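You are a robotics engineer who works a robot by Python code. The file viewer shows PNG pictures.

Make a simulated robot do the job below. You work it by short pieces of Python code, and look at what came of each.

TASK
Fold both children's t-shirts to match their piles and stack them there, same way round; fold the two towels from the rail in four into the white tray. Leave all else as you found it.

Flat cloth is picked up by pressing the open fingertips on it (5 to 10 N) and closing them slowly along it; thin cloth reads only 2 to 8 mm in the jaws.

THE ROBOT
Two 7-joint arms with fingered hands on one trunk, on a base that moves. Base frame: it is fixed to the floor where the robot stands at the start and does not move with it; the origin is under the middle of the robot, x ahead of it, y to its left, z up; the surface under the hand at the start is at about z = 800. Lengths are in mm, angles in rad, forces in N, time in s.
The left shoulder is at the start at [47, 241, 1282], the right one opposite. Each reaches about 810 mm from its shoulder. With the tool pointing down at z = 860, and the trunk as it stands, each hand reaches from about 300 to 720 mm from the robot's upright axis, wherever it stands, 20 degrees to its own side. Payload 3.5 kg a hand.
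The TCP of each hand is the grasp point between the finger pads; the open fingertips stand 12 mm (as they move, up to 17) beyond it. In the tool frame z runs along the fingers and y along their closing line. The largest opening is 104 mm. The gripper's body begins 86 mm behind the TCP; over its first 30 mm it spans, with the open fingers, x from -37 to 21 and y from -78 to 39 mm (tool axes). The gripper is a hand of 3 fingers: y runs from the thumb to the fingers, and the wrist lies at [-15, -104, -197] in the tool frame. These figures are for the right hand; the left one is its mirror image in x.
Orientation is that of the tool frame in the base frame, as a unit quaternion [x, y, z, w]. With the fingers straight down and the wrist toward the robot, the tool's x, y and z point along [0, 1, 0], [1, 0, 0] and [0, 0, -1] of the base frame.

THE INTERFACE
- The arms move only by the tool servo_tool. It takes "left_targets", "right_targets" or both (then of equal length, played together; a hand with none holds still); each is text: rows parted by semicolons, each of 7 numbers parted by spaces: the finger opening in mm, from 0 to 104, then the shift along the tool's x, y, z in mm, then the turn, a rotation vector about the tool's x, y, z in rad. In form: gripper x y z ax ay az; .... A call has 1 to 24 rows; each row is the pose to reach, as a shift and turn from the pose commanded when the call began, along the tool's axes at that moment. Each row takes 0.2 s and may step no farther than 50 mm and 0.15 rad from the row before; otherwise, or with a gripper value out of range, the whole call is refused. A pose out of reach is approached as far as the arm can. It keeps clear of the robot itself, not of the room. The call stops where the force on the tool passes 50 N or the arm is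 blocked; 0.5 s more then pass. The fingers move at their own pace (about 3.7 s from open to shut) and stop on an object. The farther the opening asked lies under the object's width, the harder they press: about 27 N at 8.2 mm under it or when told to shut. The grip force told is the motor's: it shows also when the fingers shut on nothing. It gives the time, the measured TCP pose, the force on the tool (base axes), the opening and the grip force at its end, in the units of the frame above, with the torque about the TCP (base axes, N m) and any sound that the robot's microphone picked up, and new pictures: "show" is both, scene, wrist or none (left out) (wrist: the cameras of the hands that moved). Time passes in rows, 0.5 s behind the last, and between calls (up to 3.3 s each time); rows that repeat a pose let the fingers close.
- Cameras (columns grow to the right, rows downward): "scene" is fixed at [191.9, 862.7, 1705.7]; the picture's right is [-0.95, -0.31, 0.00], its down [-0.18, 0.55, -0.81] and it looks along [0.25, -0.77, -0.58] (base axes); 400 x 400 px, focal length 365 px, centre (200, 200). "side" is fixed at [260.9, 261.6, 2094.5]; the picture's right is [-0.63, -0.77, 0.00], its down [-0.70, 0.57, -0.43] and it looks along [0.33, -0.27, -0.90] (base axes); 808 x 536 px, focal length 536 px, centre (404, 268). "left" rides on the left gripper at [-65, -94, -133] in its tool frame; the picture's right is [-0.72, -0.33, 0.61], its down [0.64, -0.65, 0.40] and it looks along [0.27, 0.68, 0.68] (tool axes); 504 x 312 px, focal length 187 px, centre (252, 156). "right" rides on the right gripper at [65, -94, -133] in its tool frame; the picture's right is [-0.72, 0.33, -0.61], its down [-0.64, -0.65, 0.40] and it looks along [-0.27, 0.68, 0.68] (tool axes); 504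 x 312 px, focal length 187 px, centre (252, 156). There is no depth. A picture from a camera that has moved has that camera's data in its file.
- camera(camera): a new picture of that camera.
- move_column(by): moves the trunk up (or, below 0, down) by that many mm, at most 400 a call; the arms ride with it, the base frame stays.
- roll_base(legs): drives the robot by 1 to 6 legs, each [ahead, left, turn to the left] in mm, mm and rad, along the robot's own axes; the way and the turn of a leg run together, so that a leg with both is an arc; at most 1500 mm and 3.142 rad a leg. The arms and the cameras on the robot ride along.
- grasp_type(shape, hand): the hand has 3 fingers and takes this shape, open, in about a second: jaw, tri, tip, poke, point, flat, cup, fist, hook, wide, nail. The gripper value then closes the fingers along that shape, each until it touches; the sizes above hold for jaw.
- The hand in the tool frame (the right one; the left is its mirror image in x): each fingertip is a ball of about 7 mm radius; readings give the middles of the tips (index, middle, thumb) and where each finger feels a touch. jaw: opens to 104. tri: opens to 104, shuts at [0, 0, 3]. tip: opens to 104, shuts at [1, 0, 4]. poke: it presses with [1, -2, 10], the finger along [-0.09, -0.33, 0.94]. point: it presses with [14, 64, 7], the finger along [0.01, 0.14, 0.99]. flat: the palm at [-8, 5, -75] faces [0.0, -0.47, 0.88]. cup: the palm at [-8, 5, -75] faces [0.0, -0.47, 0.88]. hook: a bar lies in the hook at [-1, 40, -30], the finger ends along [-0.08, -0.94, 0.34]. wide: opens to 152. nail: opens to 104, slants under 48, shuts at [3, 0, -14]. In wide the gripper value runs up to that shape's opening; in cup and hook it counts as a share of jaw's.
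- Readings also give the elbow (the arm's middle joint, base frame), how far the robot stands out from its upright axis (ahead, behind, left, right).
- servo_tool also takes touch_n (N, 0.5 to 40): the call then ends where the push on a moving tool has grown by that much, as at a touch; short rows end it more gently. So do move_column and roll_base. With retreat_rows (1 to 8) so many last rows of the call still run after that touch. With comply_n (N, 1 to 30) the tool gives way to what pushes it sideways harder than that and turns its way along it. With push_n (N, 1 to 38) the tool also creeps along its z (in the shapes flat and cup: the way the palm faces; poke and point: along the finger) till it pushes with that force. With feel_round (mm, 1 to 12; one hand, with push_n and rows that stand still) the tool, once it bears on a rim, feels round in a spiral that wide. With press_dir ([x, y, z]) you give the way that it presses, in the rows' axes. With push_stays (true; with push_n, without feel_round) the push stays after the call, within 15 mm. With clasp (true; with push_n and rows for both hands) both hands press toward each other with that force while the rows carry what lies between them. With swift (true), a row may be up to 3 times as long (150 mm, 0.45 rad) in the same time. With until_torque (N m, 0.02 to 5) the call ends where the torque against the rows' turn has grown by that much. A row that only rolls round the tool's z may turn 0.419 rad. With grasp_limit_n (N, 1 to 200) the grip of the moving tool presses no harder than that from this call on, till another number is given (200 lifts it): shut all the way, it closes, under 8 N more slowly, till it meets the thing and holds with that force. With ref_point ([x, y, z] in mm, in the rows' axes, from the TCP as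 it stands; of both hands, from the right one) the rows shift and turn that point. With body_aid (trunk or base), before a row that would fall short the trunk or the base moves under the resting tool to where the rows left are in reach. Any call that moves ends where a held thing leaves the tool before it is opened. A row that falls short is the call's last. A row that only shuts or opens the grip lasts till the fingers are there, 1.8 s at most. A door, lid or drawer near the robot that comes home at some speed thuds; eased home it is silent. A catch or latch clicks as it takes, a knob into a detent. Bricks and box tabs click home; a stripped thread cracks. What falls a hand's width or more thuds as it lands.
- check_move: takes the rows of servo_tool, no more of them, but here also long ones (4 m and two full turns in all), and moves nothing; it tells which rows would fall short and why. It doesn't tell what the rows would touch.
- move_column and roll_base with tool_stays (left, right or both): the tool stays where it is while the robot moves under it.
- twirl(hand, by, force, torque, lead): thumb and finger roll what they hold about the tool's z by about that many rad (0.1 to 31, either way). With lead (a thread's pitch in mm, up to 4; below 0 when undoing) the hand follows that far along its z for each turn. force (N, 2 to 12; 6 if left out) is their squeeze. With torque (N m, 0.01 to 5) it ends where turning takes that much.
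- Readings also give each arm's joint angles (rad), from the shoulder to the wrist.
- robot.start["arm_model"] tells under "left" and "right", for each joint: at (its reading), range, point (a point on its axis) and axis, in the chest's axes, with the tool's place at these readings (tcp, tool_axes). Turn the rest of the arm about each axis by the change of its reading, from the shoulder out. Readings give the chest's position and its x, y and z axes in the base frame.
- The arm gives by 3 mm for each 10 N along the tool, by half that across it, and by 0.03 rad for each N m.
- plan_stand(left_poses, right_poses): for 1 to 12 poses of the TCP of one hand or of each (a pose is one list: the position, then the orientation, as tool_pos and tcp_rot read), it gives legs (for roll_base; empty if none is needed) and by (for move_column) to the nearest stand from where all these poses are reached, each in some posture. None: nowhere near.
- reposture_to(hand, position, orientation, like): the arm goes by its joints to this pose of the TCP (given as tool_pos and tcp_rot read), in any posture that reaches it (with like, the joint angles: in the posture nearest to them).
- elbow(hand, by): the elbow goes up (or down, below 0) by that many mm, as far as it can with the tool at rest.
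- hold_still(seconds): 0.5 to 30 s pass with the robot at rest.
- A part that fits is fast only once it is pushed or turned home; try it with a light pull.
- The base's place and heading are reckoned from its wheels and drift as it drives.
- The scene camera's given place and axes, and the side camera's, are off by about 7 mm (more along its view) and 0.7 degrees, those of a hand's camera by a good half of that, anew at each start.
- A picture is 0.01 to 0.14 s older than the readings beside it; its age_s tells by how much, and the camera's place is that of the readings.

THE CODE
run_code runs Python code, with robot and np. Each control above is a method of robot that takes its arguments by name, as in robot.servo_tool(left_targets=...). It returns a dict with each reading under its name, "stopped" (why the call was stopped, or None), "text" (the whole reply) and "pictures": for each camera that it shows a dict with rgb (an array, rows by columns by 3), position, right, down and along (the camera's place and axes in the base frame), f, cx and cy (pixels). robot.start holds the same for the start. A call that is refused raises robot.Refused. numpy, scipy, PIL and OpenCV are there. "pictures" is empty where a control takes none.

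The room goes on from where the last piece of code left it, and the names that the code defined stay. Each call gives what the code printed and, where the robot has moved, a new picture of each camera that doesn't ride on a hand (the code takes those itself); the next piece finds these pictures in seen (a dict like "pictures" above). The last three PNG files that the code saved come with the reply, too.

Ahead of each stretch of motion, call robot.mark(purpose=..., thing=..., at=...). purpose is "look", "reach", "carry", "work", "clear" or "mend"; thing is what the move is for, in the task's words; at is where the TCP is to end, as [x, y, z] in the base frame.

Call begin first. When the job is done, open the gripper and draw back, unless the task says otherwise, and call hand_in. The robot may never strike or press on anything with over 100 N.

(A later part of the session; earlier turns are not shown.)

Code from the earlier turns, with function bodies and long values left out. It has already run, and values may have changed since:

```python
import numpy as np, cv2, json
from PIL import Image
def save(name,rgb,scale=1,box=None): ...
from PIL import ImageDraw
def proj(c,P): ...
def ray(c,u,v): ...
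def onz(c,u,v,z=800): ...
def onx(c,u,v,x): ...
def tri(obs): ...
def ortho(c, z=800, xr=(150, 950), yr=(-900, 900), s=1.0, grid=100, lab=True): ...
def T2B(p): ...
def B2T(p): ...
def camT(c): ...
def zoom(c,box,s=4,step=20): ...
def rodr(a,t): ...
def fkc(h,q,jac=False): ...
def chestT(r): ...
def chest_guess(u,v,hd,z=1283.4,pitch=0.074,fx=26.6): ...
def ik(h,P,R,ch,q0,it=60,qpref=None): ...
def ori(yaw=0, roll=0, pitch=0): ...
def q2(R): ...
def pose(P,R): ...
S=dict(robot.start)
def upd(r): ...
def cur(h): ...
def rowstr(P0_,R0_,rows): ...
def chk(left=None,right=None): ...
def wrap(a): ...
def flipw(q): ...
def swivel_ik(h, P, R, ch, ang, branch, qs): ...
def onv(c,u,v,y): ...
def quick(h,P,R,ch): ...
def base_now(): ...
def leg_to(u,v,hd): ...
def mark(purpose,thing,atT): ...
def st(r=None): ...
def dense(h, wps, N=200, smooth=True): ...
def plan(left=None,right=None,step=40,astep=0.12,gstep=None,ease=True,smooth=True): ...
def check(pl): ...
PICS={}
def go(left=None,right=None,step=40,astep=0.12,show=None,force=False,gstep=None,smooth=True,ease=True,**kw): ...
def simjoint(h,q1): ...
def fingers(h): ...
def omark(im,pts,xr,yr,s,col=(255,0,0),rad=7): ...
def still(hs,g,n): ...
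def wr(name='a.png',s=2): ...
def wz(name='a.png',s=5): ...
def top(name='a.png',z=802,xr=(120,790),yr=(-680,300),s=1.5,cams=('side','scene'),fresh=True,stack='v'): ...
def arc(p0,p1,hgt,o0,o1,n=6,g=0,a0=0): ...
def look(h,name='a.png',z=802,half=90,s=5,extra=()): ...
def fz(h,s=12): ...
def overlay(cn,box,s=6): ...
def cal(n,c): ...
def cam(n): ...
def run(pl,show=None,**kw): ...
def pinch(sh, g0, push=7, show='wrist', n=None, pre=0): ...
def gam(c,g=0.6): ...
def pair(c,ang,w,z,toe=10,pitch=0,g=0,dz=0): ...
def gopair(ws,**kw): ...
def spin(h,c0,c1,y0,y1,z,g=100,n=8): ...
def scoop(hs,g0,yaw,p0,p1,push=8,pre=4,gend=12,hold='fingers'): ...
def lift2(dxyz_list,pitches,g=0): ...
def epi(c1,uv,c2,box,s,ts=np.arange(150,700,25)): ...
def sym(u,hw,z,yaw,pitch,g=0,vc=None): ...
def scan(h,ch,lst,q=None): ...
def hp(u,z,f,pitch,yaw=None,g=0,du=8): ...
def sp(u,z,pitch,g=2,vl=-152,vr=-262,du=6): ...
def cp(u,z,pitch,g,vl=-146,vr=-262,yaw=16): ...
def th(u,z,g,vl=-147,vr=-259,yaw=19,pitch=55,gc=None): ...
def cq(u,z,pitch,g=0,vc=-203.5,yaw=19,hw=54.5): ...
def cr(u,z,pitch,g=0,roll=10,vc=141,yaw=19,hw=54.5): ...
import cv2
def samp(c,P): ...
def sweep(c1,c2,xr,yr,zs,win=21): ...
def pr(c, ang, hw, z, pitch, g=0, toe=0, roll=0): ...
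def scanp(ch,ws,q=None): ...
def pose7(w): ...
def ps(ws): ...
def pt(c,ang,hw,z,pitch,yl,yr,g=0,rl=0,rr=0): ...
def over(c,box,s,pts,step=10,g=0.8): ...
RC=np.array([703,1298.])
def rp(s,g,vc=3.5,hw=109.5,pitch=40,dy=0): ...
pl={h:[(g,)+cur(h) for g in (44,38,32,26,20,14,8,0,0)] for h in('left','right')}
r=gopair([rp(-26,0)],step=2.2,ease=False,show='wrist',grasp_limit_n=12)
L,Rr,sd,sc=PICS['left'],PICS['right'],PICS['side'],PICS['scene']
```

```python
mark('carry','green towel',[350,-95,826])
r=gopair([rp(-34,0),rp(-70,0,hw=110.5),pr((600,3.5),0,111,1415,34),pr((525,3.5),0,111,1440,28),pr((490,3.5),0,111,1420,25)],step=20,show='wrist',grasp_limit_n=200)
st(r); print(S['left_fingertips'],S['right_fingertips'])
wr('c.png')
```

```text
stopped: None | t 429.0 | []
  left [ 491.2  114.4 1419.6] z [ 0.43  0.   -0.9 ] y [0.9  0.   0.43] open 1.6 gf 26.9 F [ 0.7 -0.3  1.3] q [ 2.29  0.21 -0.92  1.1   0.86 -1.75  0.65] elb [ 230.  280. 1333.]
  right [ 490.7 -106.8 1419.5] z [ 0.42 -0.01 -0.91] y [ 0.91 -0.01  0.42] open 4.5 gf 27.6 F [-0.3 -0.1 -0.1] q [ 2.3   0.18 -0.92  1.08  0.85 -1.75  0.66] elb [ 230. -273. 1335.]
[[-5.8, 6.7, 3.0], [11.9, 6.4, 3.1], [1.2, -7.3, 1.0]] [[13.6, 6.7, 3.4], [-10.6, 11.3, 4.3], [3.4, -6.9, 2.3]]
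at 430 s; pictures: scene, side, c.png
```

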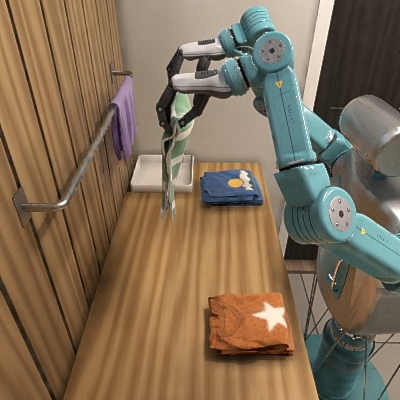

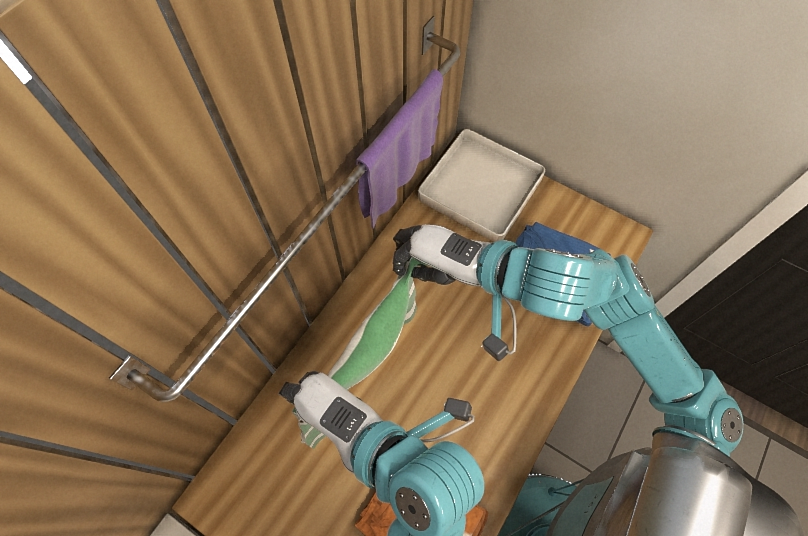

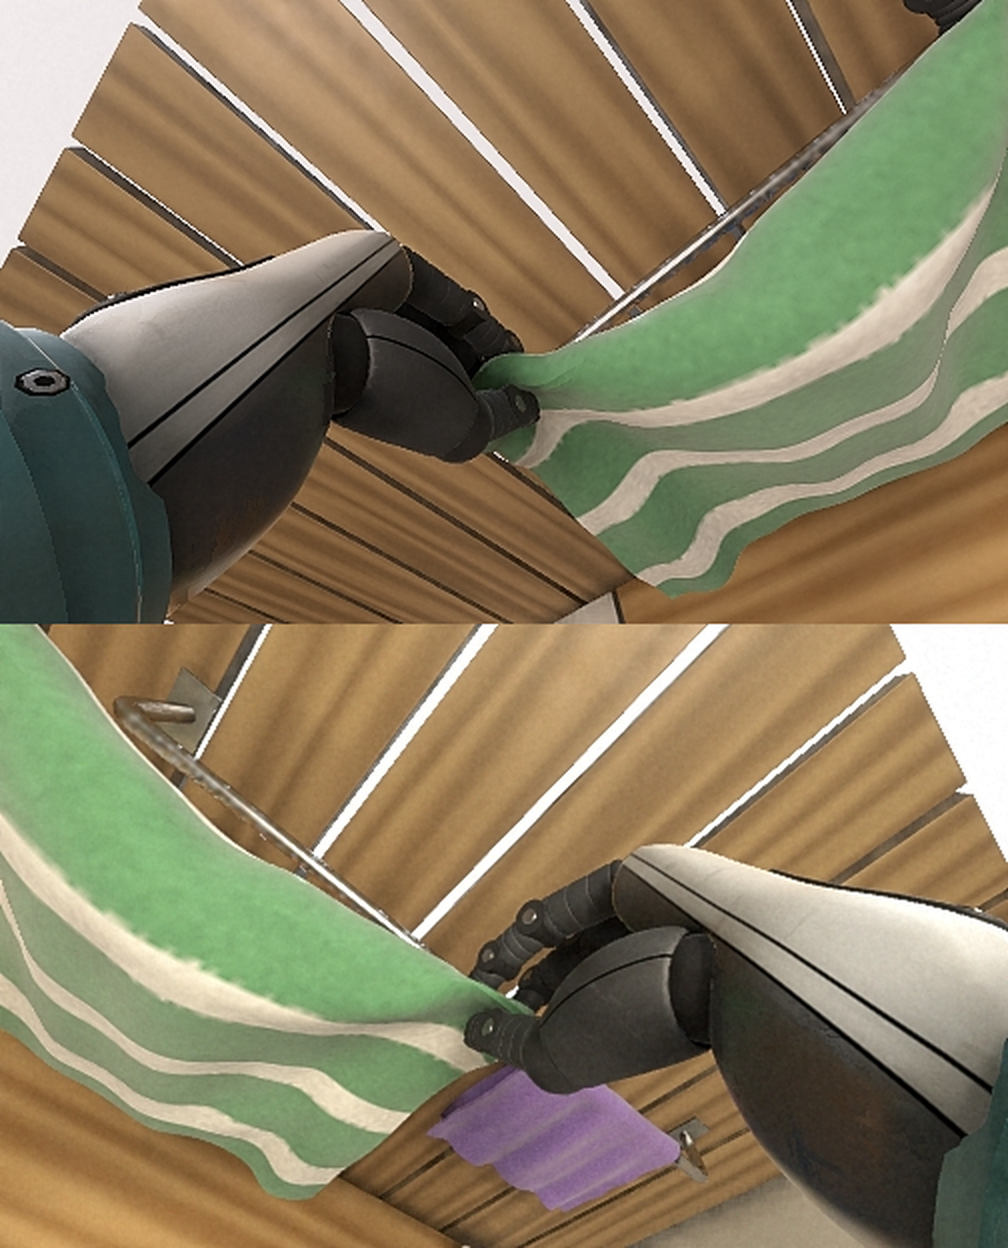

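```python
qL=np.array(S['left_joint angles']);qR=np.array(S['right_joint angles'])
LOW=(1164,.163,62.3)
def along(c,ang,s): a=np.radians(ang); return (c[0]+s*np.cos(a),c[1]+s*np.sin(a))
C=(430,-170)
for b in[(-105,0,-25),(-120,0,-28)]:
    print('lay',b);q=scanp(chest_guess(b[0],b[1],np.radians(b[2]),*LOW),[pr(along(C,-45,120),-38,110,1200,22),pr(along(C,-45,160),-45,110,1040,22),pr(along(C,-45,20),-45,110,915,25),pr(along(C,-45,-100),-45,110,826,28)])
for b in[(-105,-400,22),(-105,-370,20)]:
    print('pinch',b);q=scanp(chest_guess(b[0],b[1],np.radians(b[2]),*LOW),[pr(C,45,97,900,0),pr(C,45,97,818,0),pr(C,40,97,980,15)])
save('b.png',over(cam('scene'),(130,60,230,240),6,[],20))
```

```text
lay (-105, 0, -25)
   l [ 583. -168. 1200.] [ 1.81  0.47 -1.04  1.36  0.93 -1.27  0.57] err 0.0 0.0 elb [ 372.  170. 1195.] wr [ 457.  -51. 1344.] d 488
   r [ 447. -342. 1200.] [ 2.06  0.27 -1.41  1.45  0.84 -1.62  1.28] err 0.0 0.0 elb [  99. -421. 1261.] wr [ 303. -248. 1344.] d 472
   l [ 621. -205. 1040.] [ 1.52  0.43 -1.09  1.21  0.87 -0.89  0.42] err 0.0 0.0 elb [ 369.  157. 1114.] wr [ 511.  -74. 1184.] d 510
   r [ 465. -361. 1040.] [ 1.8   0.27 -1.59  1.48  0.61 -1.57  1.56] err 0.0 0.0 elb [ 116. -426. 1181.] wr [ 334. -251. 1184.] d 467
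   l [ 522. -106.  915.] [ 1.05  0.84 -1.07  1.9   0.43 -0.81  0.84] err 0.0 0.0 elb [ 321.  296. 1033.] wr [ 407.   30. 1050.] d 385
   r [ 366. -262.  915.] [ 1.57  0.17 -1.78  1.86  0.38 -1.91  1.99] err 0.0 0.0 elb [ 126. -401. 1106.] wr [ 230. -147. 1050.] d 393
   l [437. -22. 826.] [ 0.49  1.07 -0.92  2.14 -0.14 -0.63  1.19] err 0.0 0.0 elb [ 242.  383. 1010.] wr [317. 120. 951.] d 329
   r [ 282. -177.  826.] [ 1.53 -0.18 -2.17  1.85  0.56 -2.01  2.53] err 13.0 0.058 elb [ 157. -301. 1087.] wr [140. -57. 951.] d 395
lay (-120, 0, -28)
   l [ 583. -168. 1200.] [ 1.8   0.54 -1.02  1.36  0.93 -1.27  0.54] err 0.0 0.0 elb [ 367.  166. 1192.] wr [ 457.  -51. 1344.] d 488
   r [ 447. -342. 1200.] [ 2.03  0.15 -1.37  1.29  0.79 -1.57  1.21] err 0.0 0.0 elb [  86. -400. 1253.] wr [ 303. -248. 1344.] d 499
   l [ 621. -205. 1040.] [ 1.51  0.5  -1.07  1.21  0.89 -0.88  0.39] err 0.0 0.0 elb [ 364.  154. 1113.] wr [ 511.  -74. 1184.] d 510
   r [ 465. -361. 1040.] [ 1.76  0.14 -1.53  1.31  0.56 -1.51  1.48] err 0.0 0.0 elb [ 101. -405. 1170.] wr [ 334. -251. 1184.] d 495
   l [ 522. -106.  915.] [ 1.02  0.91 -1.03  1.89  0.45 -0.77  0.84] err 0.0 0.0 elb [ 315.  295. 1039.] wr [ 407.   30. 1050.] d 387
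   r [ 366. -262.  915.] [ 1.5   0.1  -1.7   1.74  0.29 -1.86  1.86] err 0.0 0.0 elb [  98. -391. 1086.] wr [ 230. -147. 1050.] d 419
   l [437. -22. 826.] [ 0.43  1.13 -0.85  2.13 -0.17 -0.6   1.26] err 0.0 0.0 elb [ 239.  379. 1022.] wr [317. 120. 951.] d 332
   r [ 282. -177.  826.] [ 0.74 -0.02 -1.47  1.76 -0.6  -1.96  1.49] err 0.0 0.0 elb [   4. -298.  911.] wr [140. -57. 951.] d 415
pinch (-105, -400, 22)
   l [ 361. -101.  900.] [ 1.55  0.44 -1.56  1.82  0.76 -1.68  1.76] err 0.0 0.0 elb [ 103.   54. 1110.] wr [ 277. -165. 1097.] d 401
   r [ 499. -239.  900.] [ 1.35  0.43 -1.2   1.49  0.85 -1.19  0.6 ] err 0.0 0.0 elb [ 348. -587. 1063.] wr [ 435. -323. 1097.] d 465
   l [ 361. -101.  818.] [ 1.38  0.42 -1.61  1.72  0.58 -1.57  1.78] err 0.0 0.0 elb [  95.   43. 1060.] wr [ 277. -165. 1015.] d 422
   r [ 499. -239.  818.] [ 1.21  0.4  -1.24  1.38  0.74 -1.03  0.59] err 0.0 0.0 elb [ 332. -583. 1025.] wr [ 435. -323. 1015.] d 483
   l [368. -96. 980.] [ 1.8   0.46 -1.7   2.    0.71 -1.71  1.84] err 0.0 0.0 elb [ 103.   59. 1176.] wr [ 242. -182. 1143.] d 363
   r [ 492. -244.  980.] [ 1.37  0.56 -1.16  1.81  0.64 -1.22  0.87] err 0.0 0.0 elb [ 350. -623. 1076.] wr [ 386. -353. 1143.] d 403
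pinch (-105, -370, 20)
   l [ 361. -101.  900.] [ 1.59  0.41 -1.62  1.85  0.8  -1.71  1.86] err 0.0 0.0 elb [ 126.   70. 1119.] wr [ 277. -165. 1097.] d 395
   r [ 499. -239.  900.] [ 1.33  0.47 -1.19  1.54  0.87 -1.18  0.57] err 0.0 0.0 elb [ 340. -584. 1061.] wr [ 435. -323. 1097.] d 457
   l [ 361. -101.  818.] [ 1.41  0.39 -1.66  1.75  0.61 -1.61  1.87] err 0.0 0.0 elb [ 117.   60. 1066.] wr [ 277. -165. 1015.] d 416
   r [ 499. -239.  818.] [ 1.2   0.44 -1.23  1.43  0.76 -1.02  0.56] err 0.0 0.0 elb [ 324. -580. 1023.] wr [ 435. -323. 1015.] d 476
   l [368. -96. 980.] [ 1.87  0.4  -1.78  2.02  0.78 -1.74  1.96] err 0.0 0.0 elb [ 128.   69. 1195.] wr [ 242. -182. 1143.] d 358
   r [ 492. -244.  980.] [ 1.35  0.59 -1.14  1.85  0.66 -1.21  0.84] err 0.0 0.0 elb [ 340. -621. 1074.] wr [ 386. -353. 1143.] d 395
at 433 s; pictures: b.png
```

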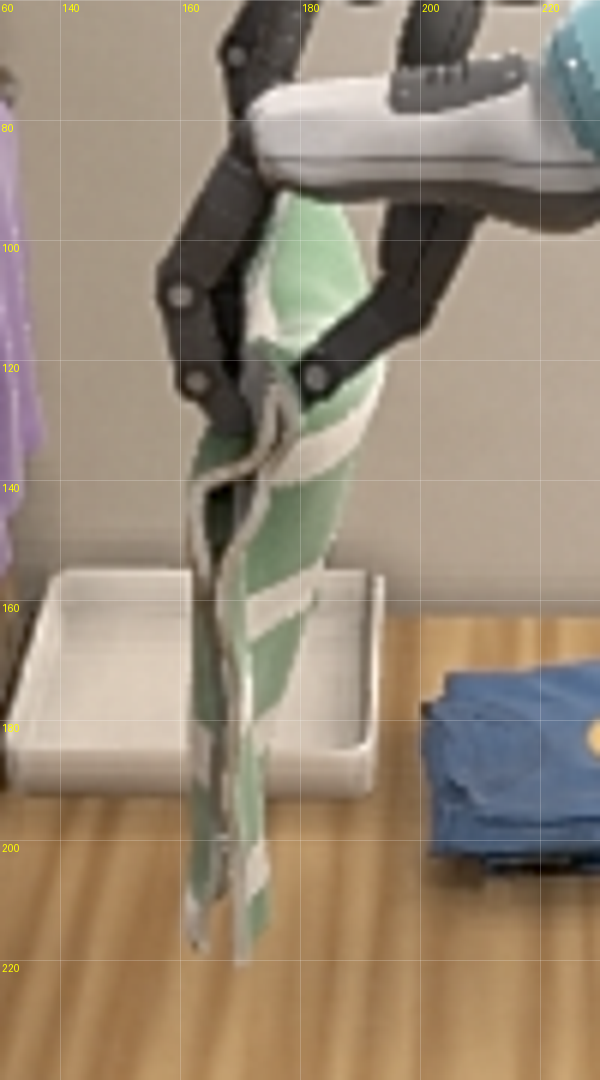

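```python
C=(460,-175)
for b in[(-130,40,-30),(-140,60,-32)]:
    print('lay',b);q=scanp(chest_guess(b[0],b[1],np.radians(b[2]),*LOW),[pr(along(C,-45,100),-38,110,1200,22),pr(along(C,-45,140),-45,110,1040,25),pr(along(C,-45,20),-45,110,915,25),pr(along(C,-45,-100),-45,110,826,22)])
```

```text
lay (-130, 40, -30)
   l [ 598. -159. 1200.] [ 1.81  0.47 -1.01  1.17  0.9  -1.22  0.47] err 0.0 0.0 elb [ 359.  167. 1197.] wr [ 473.  -42. 1344.] d 515
   r [ 463. -332. 1200.] [ 1.98  0.04 -1.29  1.04  0.71 -1.46  1.05] err 0.0 0.0 elb [  81. -343. 1241.] wr [ 319. -239. 1344.] d 532
   l [ 637. -196. 1040.] [ 1.51  0.43 -1.03  1.04  0.87 -0.79  0.32] err 0.0 0.0 elb [ 356.  158. 1113.] wr [ 522.  -60. 1175.] d 532
   r [ 481. -352. 1040.] [ 1.68  0.05 -1.43  1.1   0.42 -1.38  1.35] err 0.0 0.0 elb [  90. -349. 1150.] wr [ 345. -236. 1175.] d 525
   l [ 552. -111.  915.] [ 1.08  0.79 -1.01  1.67  0.5  -0.75  0.73] err 0.0 0.0 elb [ 326.  282. 1033.] wr [ 437.   25. 1050.] d 432
   r [ 396. -267.  915.] [ 1.37  0.1  -1.51  1.54  0.13 -1.68  1.61] err 0.0 0.0 elb [  66. -353. 1056.] wr [ 260. -152. 1050.] d 457
   l [467. -27. 826.] [ 0.67  1.02 -0.93  1.98  0.19 -0.68  0.98] err 0.0 0.0 elb [ 271.  368. 1013.] wr [357. 105. 970.] d 367
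   r [ 312. -182.  826.] [ 0.91  0.02 -1.42  1.68 -0.3  -1.84  1.53] err 0.0 0.0 elb [  13. -295.  942.] wr [180. -72. 970.] d 430
lay (-140, 60, -32)
   l [ 598. -159. 1200.] [ 1.82  0.45 -1.    1.1   0.89 -1.21  0.44] err 0.0 0.0 elb [ 352.  165. 1199.] wr [ 473.  -42. 1344.] d 525
   r [ 463. -332. 1200.] [ 1.97 -0.04 -1.25  0.86  0.7  -1.36  0.96] err 0.0 0.0 elb [  69. -308. 1240.] wr [ 319. -239. 1344.] d 551
   l [ 637. -196. 1040.] [ 1.53  0.41 -1.02  0.95  0.88 -0.77  0.28] err 0.0 0.0 elb [ 349.  153. 1117.] wr [ 522.  -60. 1175.] d 543
   r [ 481. -352. 1040.] [ 1.68 -0.03 -1.39  0.92  0.4  -1.28  1.28] err 0.0 0.0 elb [  77. -314. 1149.] wr [ 345. -236. 1175.] d 545
   l [ 552. -111.  915.] [ 1.09  0.77 -1.    1.62  0.5  -0.74  0.72] err 0.0 0.0 elb [ 325.  281. 1034.] wr [ 437.   25. 1050.] d 441
   r [ 396. -267.  915.] [ 1.36  0.07 -1.46  1.45  0.11 -1.59  1.55] err 0.0 0.0 elb [  46. -332. 1052.] wr [ 260. -152. 1050.] d 472
   l [467. -27. 826.] [ 0.68  1.   -0.92  1.95  0.19 -0.7   0.99] err 0.0 0.0 elb [ 274.  369. 1011.] wr [357. 105. 970.] d 374
   r [ 312. -182.  826.] [ 0.93  0.02 -1.4   1.63 -0.28 -1.76  1.5 ] err 0.0 0.0 elb [  -5. -281.  947.] wr [180. -72. 970.] d 439
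at 433 s; pictures: none, as the robot has not moved
```

```python
mark('carry','green towel',[389,-104,826])
r=upd(robot.roll_base(legs=[leg_to(-135,50,-31)]))
print(base_now()); st(r)
r=gopair([pr(along(C,-45,70),-38,110,1230,23),pr(along(C,-45,135),-45,110,1060,25)],step=35,show='wrist')
st(r); print(S['left_fingertips'],S['right_fingertips'])
wr('c.png')
```

```text
(np.float64(-134.19228488329694), np.float64(51.69797556771513), np.float64(-0.5271592653589793))
stopped: None | t 435.1 | []
  left [ 432.5 -139.7 1419.9] z [ 0.37 -0.21 -0.91] y [ 0.78 -0.45  0.42] open 1.5 gf 26.9 F [ 0.3 -0.5  1.1] q [ 2.29  0.21 -0.92  1.1   0.86 -1.75  0.65] elb [ 290.  134. 1333.]
  right [ 321.6 -331.1 1419.6] z [ 0.36 -0.21 -0.91] y [ 0.78 -0.46  0.42] open 3.5 gf 26.8 F [-0.5  0.3  0.4] q [ 2.3   0.18 -0.92  1.08  0.85 -1.75  0.66] elb [  12. -345. 1335.]
stopped: None | t 438.9 | []
  left [ 634.1 -192.6 1060. ] z [ 0.3  -0.3  -0.91] y [ 0.64 -0.64  0.42] open 1.1 gf 26.8 F [ 0.  -0.6  1.1] q [ 1.54  0.38 -0.96  0.98  0.85 -0.83  0.26] elb [ 350.  154. 1120.]
  right [ 477.6 -348.8 1059.7] z [ 0.3  -0.3  -0.91] y [ 0.64 -0.64  0.42] open 3.2 gf 27.0 F [0.1 0.7 0.4] q [ 1.67  0.04 -1.31  1.07  0.36 -1.4   1.26] elb [  85. -335. 1147.]
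[[-6.5, 7.0, 4.0], [11.4, 4.3, 1.5], [-0.6, -7.1, 1.3]] [[5.4, 7.8, 2.7], [-11.6, 10.0, 4.2], [-3.8, -7.6, 1.4]]
at 440 s; pictures: scene, side, c.png
```

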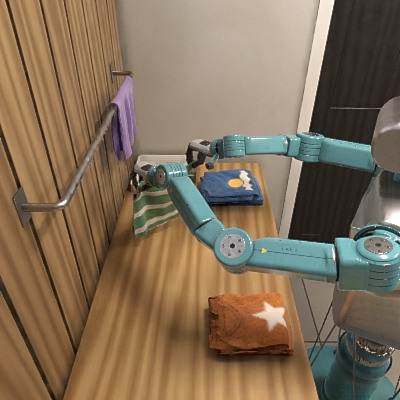

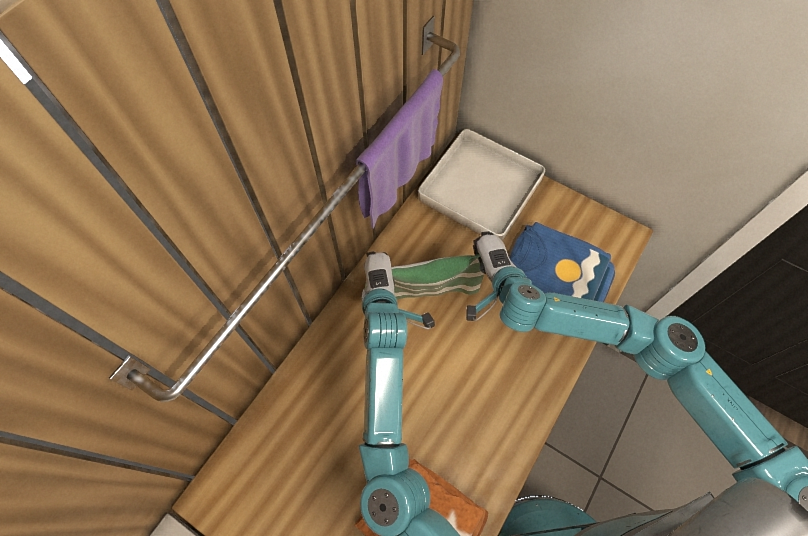

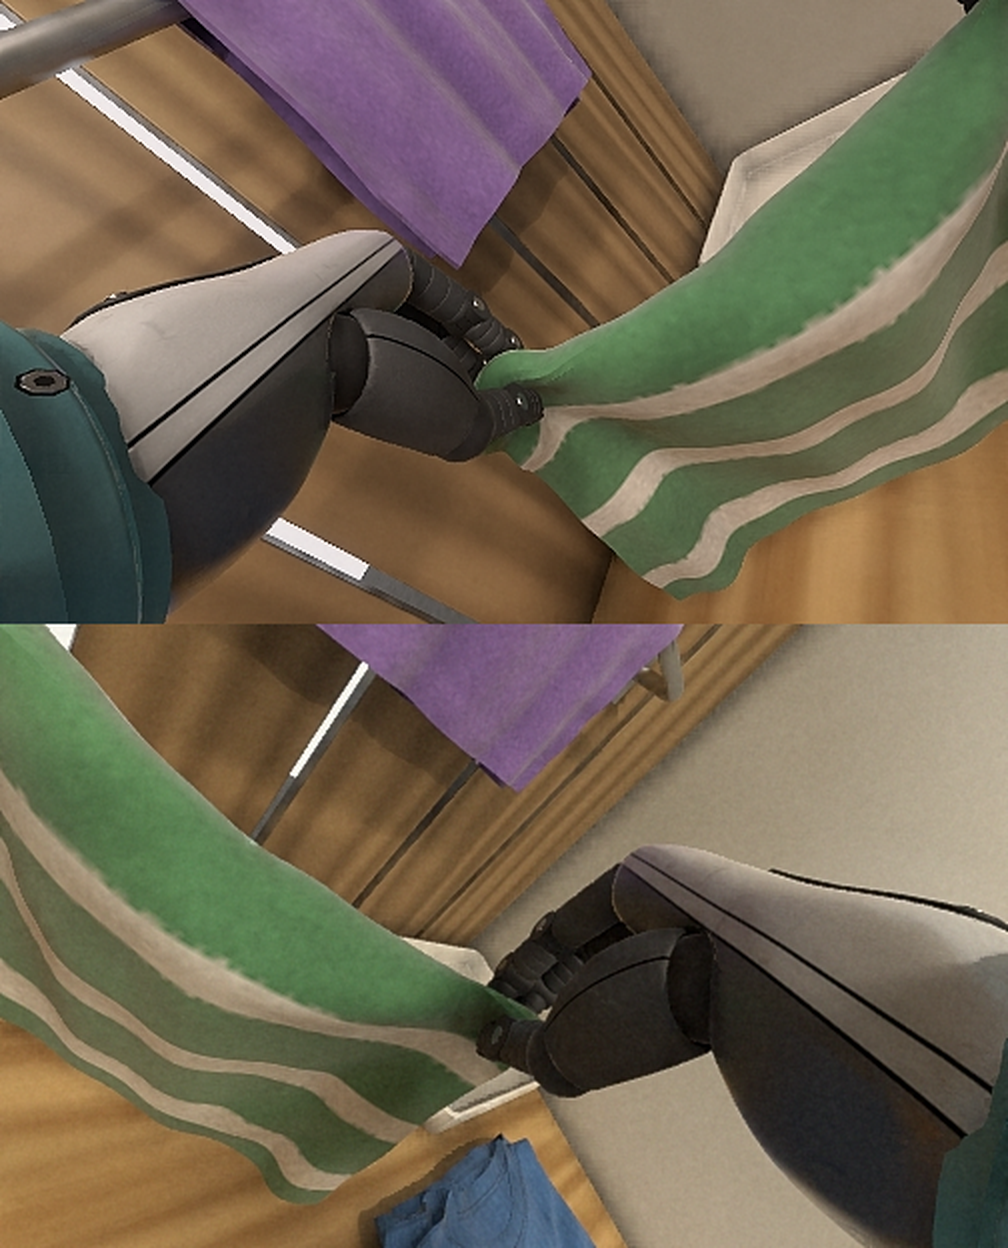

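```python
A=lambda s,z,p,g=0,hw=110: pr(along(C,-45,s),-45,hw,z,p,g=g)
r=gopair([A(122,1018,25),A(80,990,25),A(5,925,25),A(-65,858,25),A(-104,826,25)],step=22,show='wrist')
st(r)
cam('side');cam('scene')
save('a.png',zoom(PICS['side'],(320,200,560,420),5))
wr('c.png')
```

```text
stopped: None | t 446.3 | []
  left [464.3 -24.5 826.7] z [ 0.3  -0.3  -0.91] y [ 0.64 -0.64  0.42] open 1.1 gf 26.9 F [ 0.5 -1.   1.3] q [ 0.6   0.96 -0.85  1.97  0.12 -0.67  0.97] elb [260. 375. 994.]
  right [ 309.4 -180.3  825.9] z [ 0.3  -0.3  -0.91] y [ 0.64 -0.64  0.42] open 3.2 gf 27.5 F [-0.4  0.5  0.1] q [ 1.16  0.05 -1.68  1.69 -0.05 -1.87  1.8 ] elb [  41. -310.  992.]
at 446 s; pictures: scene, side, a.png, c.png
```

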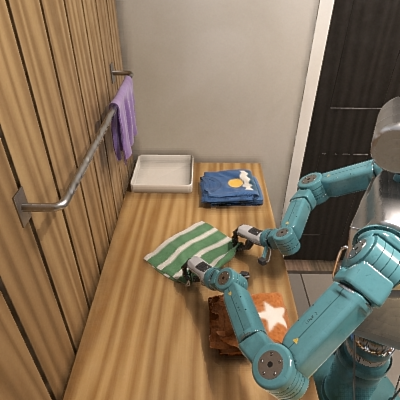

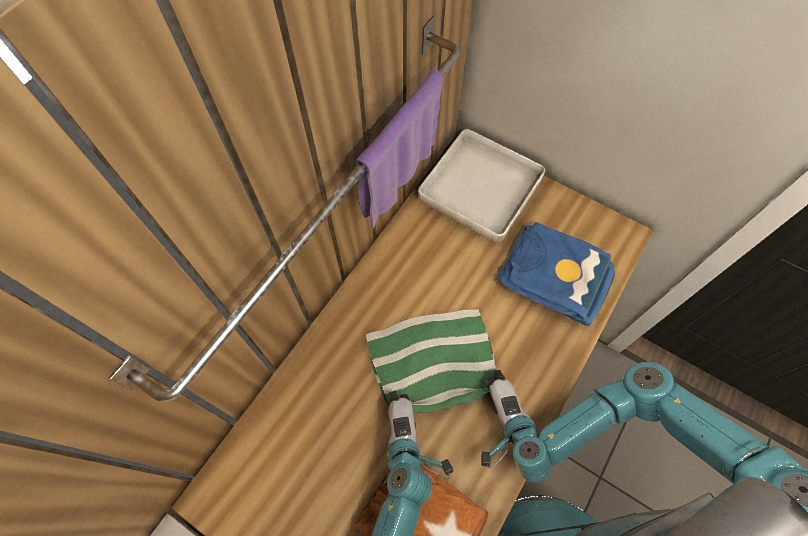

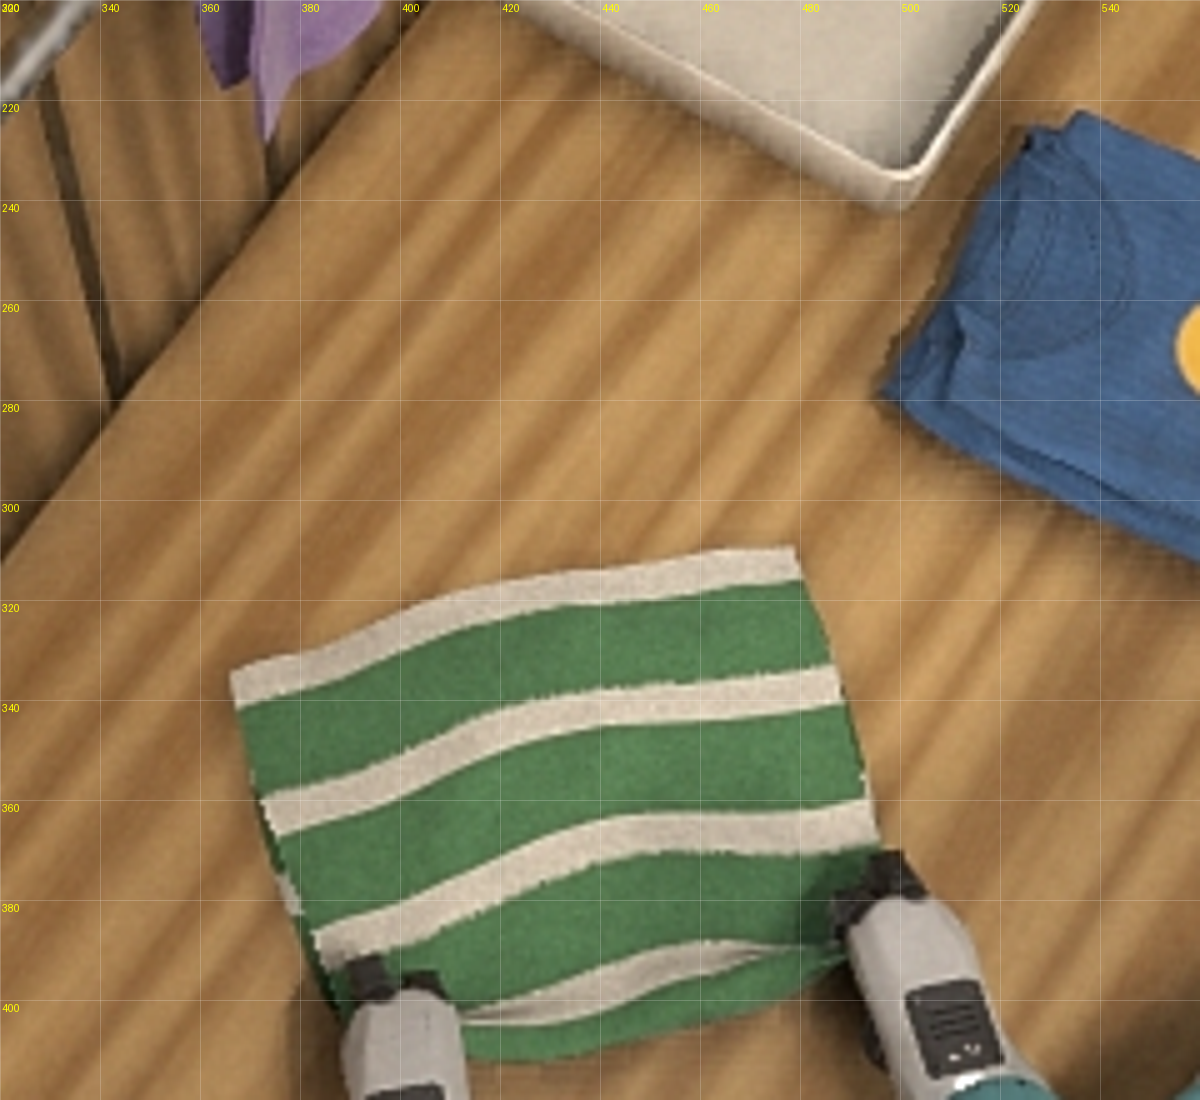

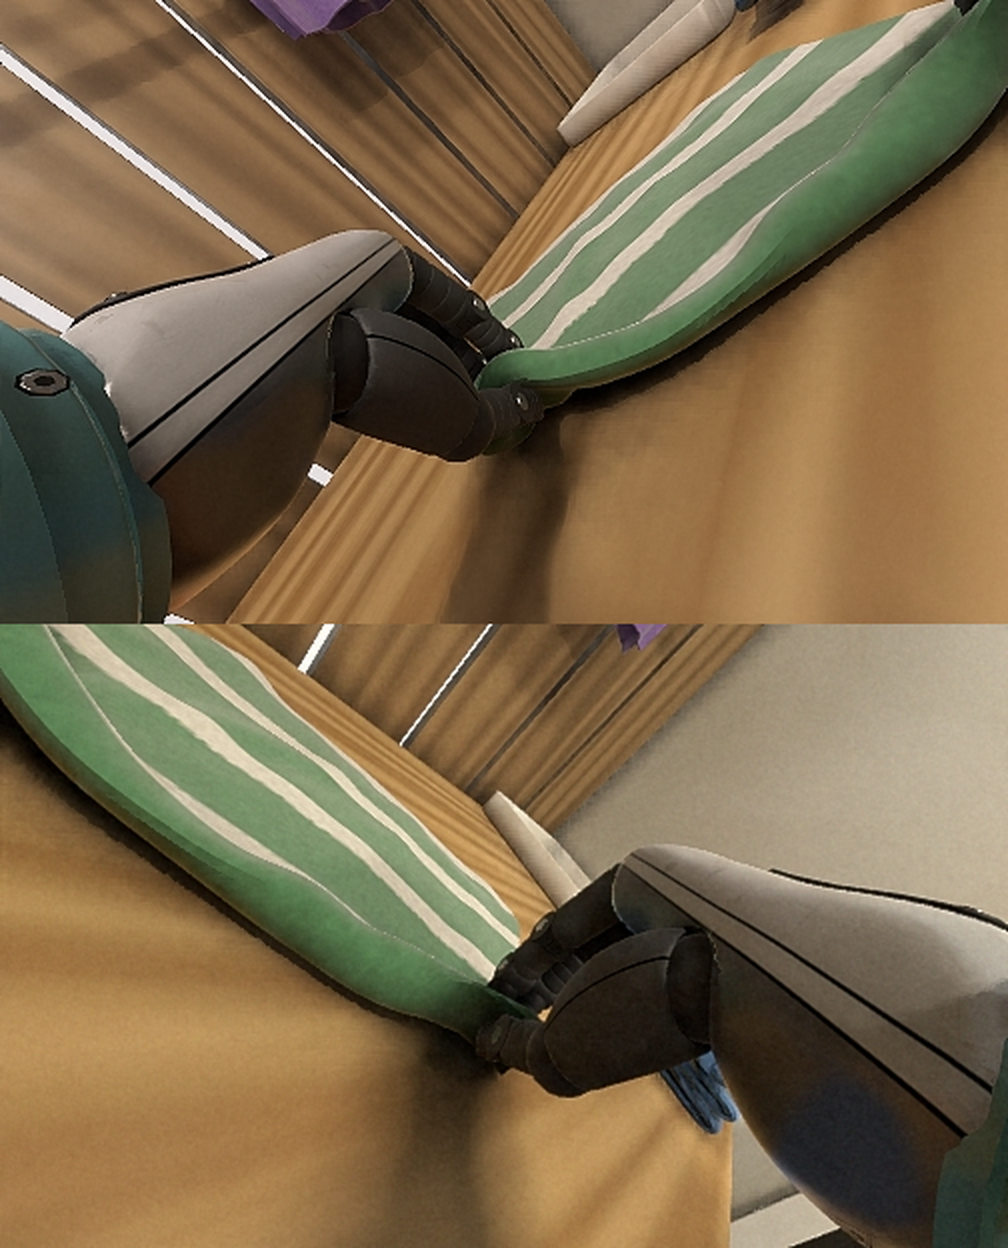

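```python
mark('clear','green towel',[400,-125,950])
r=gopair([A(-106,830,24,g=16),A(-108,840,22,g=30),A(-108,870,17,g=34),pr(along(C,-45,-85),-38,104,950,8,g=34)],step=25,gstep=5.5,show='wrist')
st(r)
cam('side');cam('scene')
def rview(c,C,ang,z=806,half=190,s=3,pts=()):
    # top view, turned so that 'ang' points up; grid in mm about C
    a=np.radians(ang); f=np.array([np.cos(a),np.sin(a),0]); n=np.array([-np.sin(a),np.cos(a),0])
    t=np.arange(half,-half,-1/s)
    F,N=np.meshgrid(t,t,indexing='ij'); P=np.array([C[0],C[1],z])+F[...,None]*f+N[...,None]*n
    d=P-c['position']; zz=d@c['along']
    U=(c['cx']+c['f']*(d@c['right'])/zz-.5).astype(np.float32); V=(c['cy']+c['f']*(d@c['down'])/zz-.5).astype(np.float32)
    U[zz<=0]=-10
    im=Image.fromarray(cv2.remap(np.asarray(c['rgb']).astype(np.uint8),U,V,cv2.INTER_CUBIC));D=ImageDraw.Draw(im,'RGBA')
    stp=50 if half>100 else 20
    for k in range(-(half//stp)*stp,half+1,stp):
        x=(half-k)*s; D.line([(x,0),(x,im.height)],fill=(255,255,255,70));D.line([(0,x),(im.width,x)],fill=(255,255,255,70))
        D.text((x+2,2),str(k),fill=(255,255,0,255));D.text((2,x+2),str(k),fill=(255,255,0,255))
    for Q in pts:
        q=np.array(Q,float)-np.array([C[0],C[1],0]); x=(half-q@n)*s;y=(half-q@f)*s; D.ellipse([x-4,y-4,x+4,y+4],outline=(255,0,0,255),width=2)
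    return np.array(im)
save('a.png',np.vstack([np.hstack([rview(PICS[n],C,-45,s=2) for n in('side','scene')]),np.hstack([rview(PICS[n],C,-45,s=2) for n in('left','right')])]))
wr('c.png')
```

```text
stopped: None | t 449.3 | []
  left [463.1 -32.5 949.5] z [ 0.11 -0.09 -0.99] y [ 0.78 -0.61  0.14] open 33.3 gf 0.1 F [-0.1  0.1  0.3] q [ 1.08  0.89 -0.86  2.04  0.72 -1.34  0.8 ] elb [ 320.  324. 1049.]
  right [ 335.2 -196.6  950.2] z [ 0.11 -0.08 -0.99] y [ 0.78 -0.61  0.14] open 31.7 gf 0.1 F [-0.1  0.3 -0.3] q [ 1.37  0.12 -1.29  1.76  0.43 -1.85  1.45] elb [  60. -344. 1060.]
at 449 s; pictures: scene, side, a.png, c.png
```

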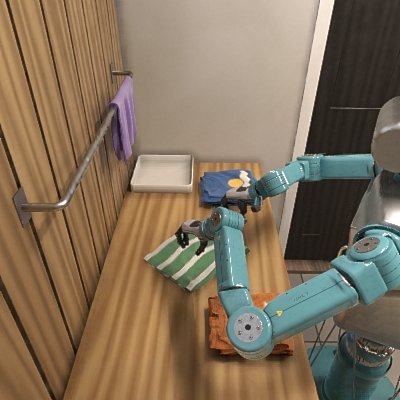

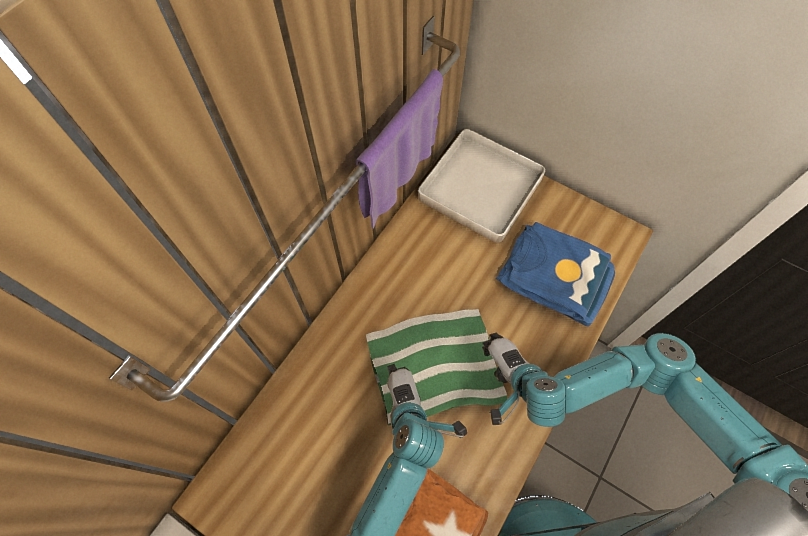

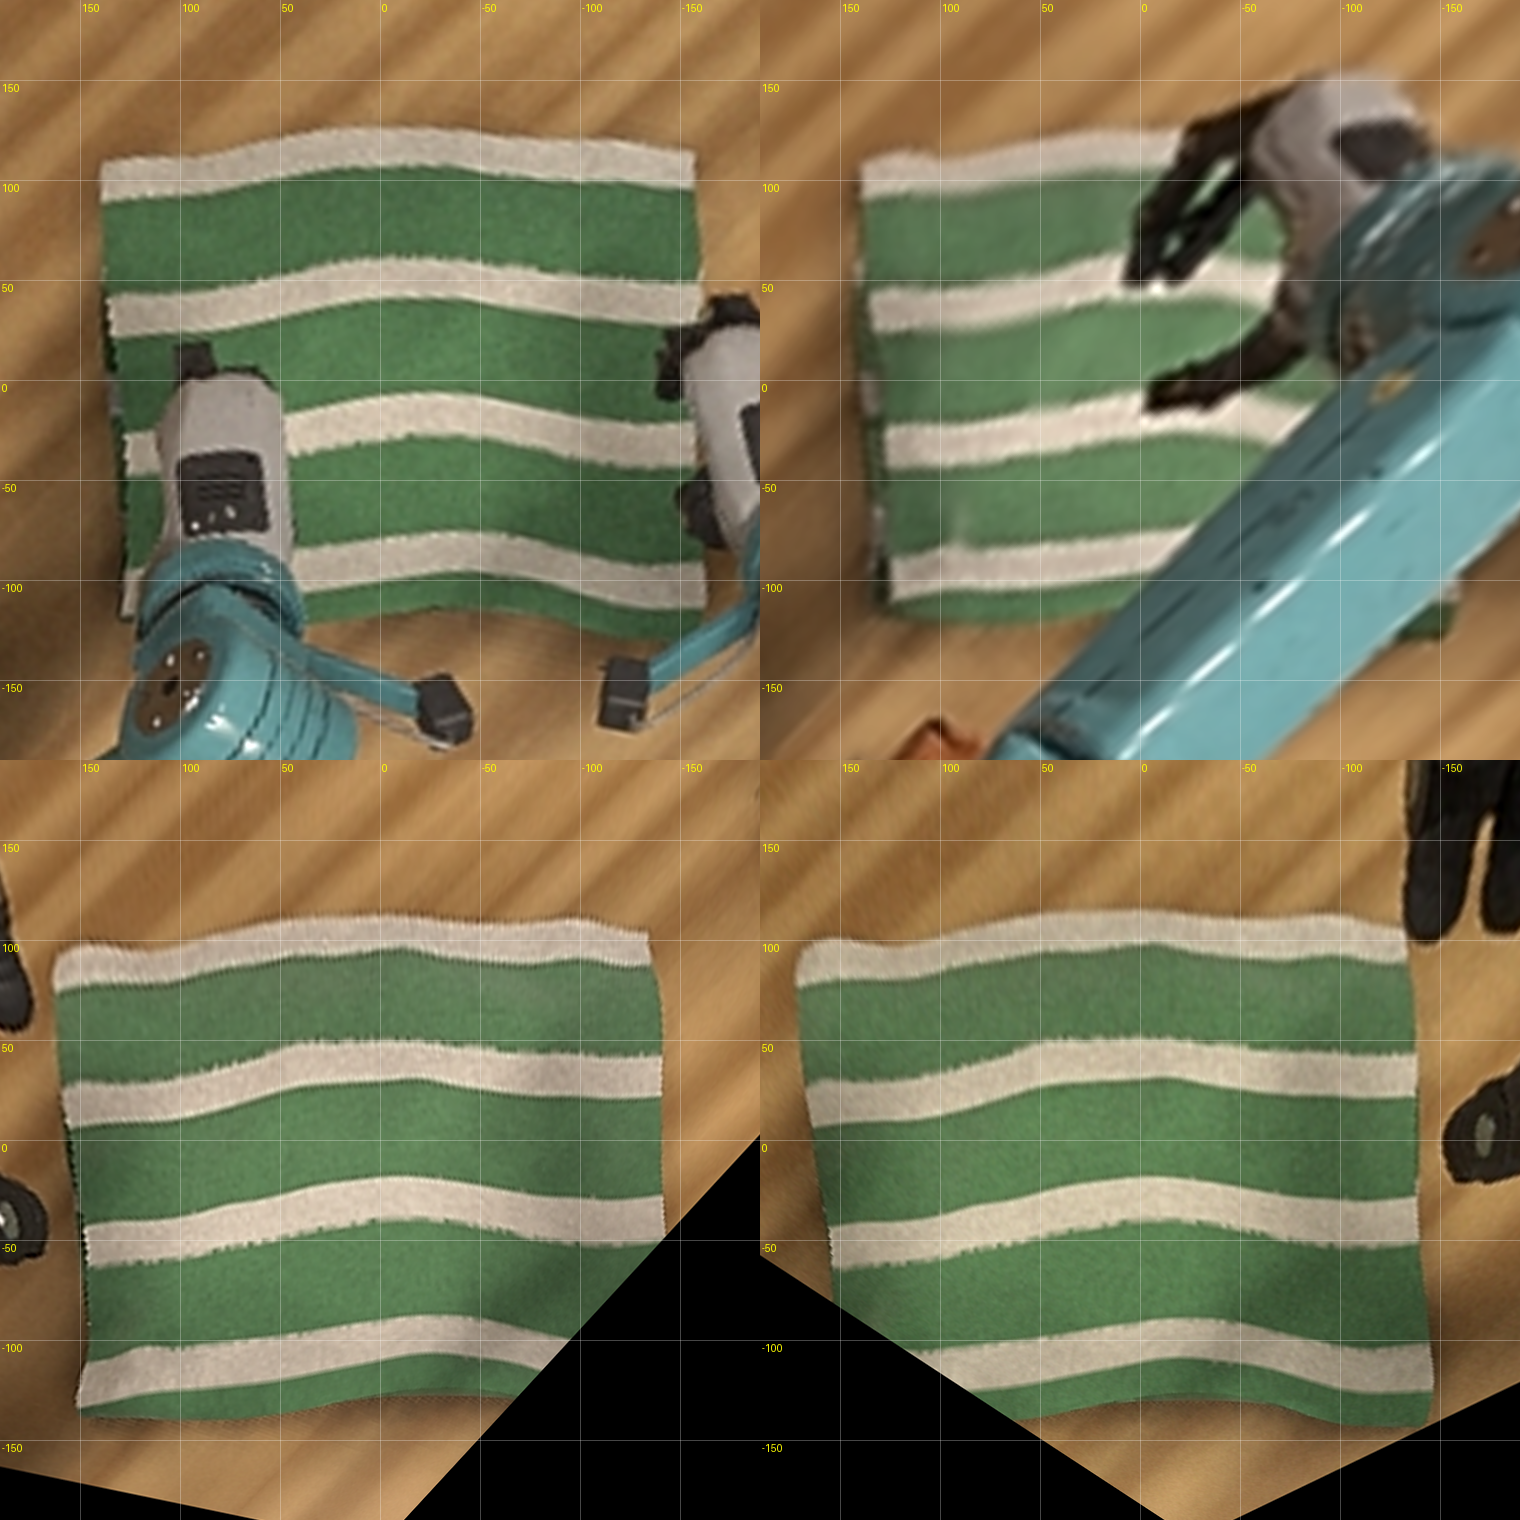

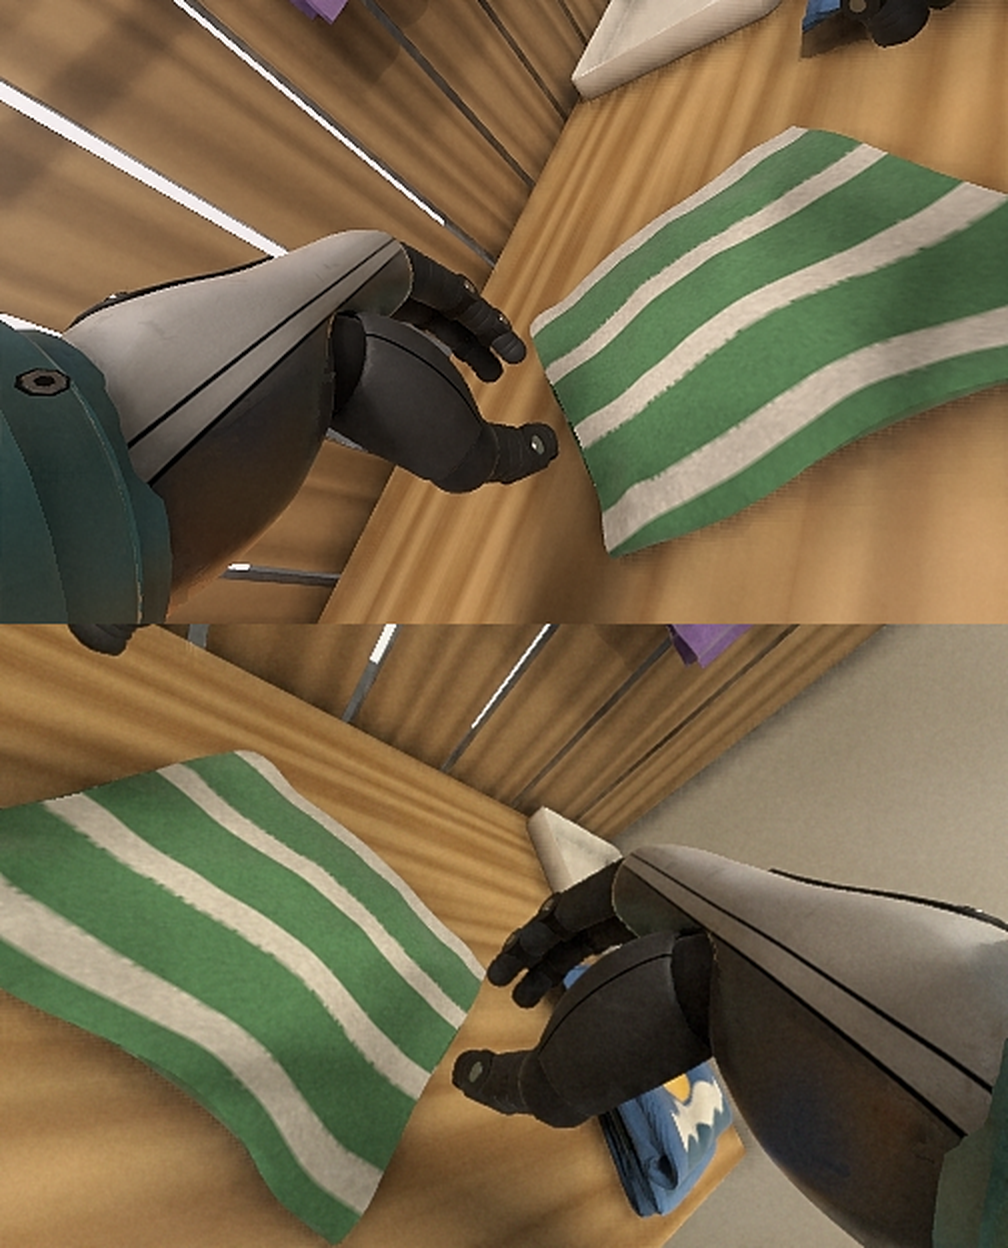

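```python
mark('reach','green towel',[460,-175,818])
r=upd(robot.roll_base(legs=[leg_to(-110,-400,22)]))
print(base_now()); st(r)
for n in ['side','scene','left','right']: cam(n)
save('a.png',np.vstack([np.hstack([rview(PICS[n],C,45,s=2) for n in('side','scene')]),np.hstack([rview(PICS[n],C,45,s=2) for n in('left','right')])]))
wr('c.png')
```

```text
(np.float64(-104.35613078669263), np.float64(-404.3420927472562), np.float64(0.35984073464102073))
stopped: None | t 452.0 | []
  left [337.7  -1.2 949.4] z [ 0.14  0.03 -0.99] y [0.97 0.22 0.14] open 33.3 gf 0.0 F [ 0.2 -0.3  0.5] q [ 1.08  0.89 -0.86  2.04  0.72 -1.33  0.8 ] elb [ -29.  114. 1049.]
  right [ 383.9 -204.1  950.2] z [ 0.14  0.03 -0.99] y [0.97 0.22 0.14] open 31.7 gf 0.1 F [-0.3  0.2 -0.3] q [ 1.37  0.12 -1.29  1.76  0.43 -1.85  1.45] elb [ 324. -511. 1060.]
at 452 s; pictures: scene, side, a.png, c.png
```

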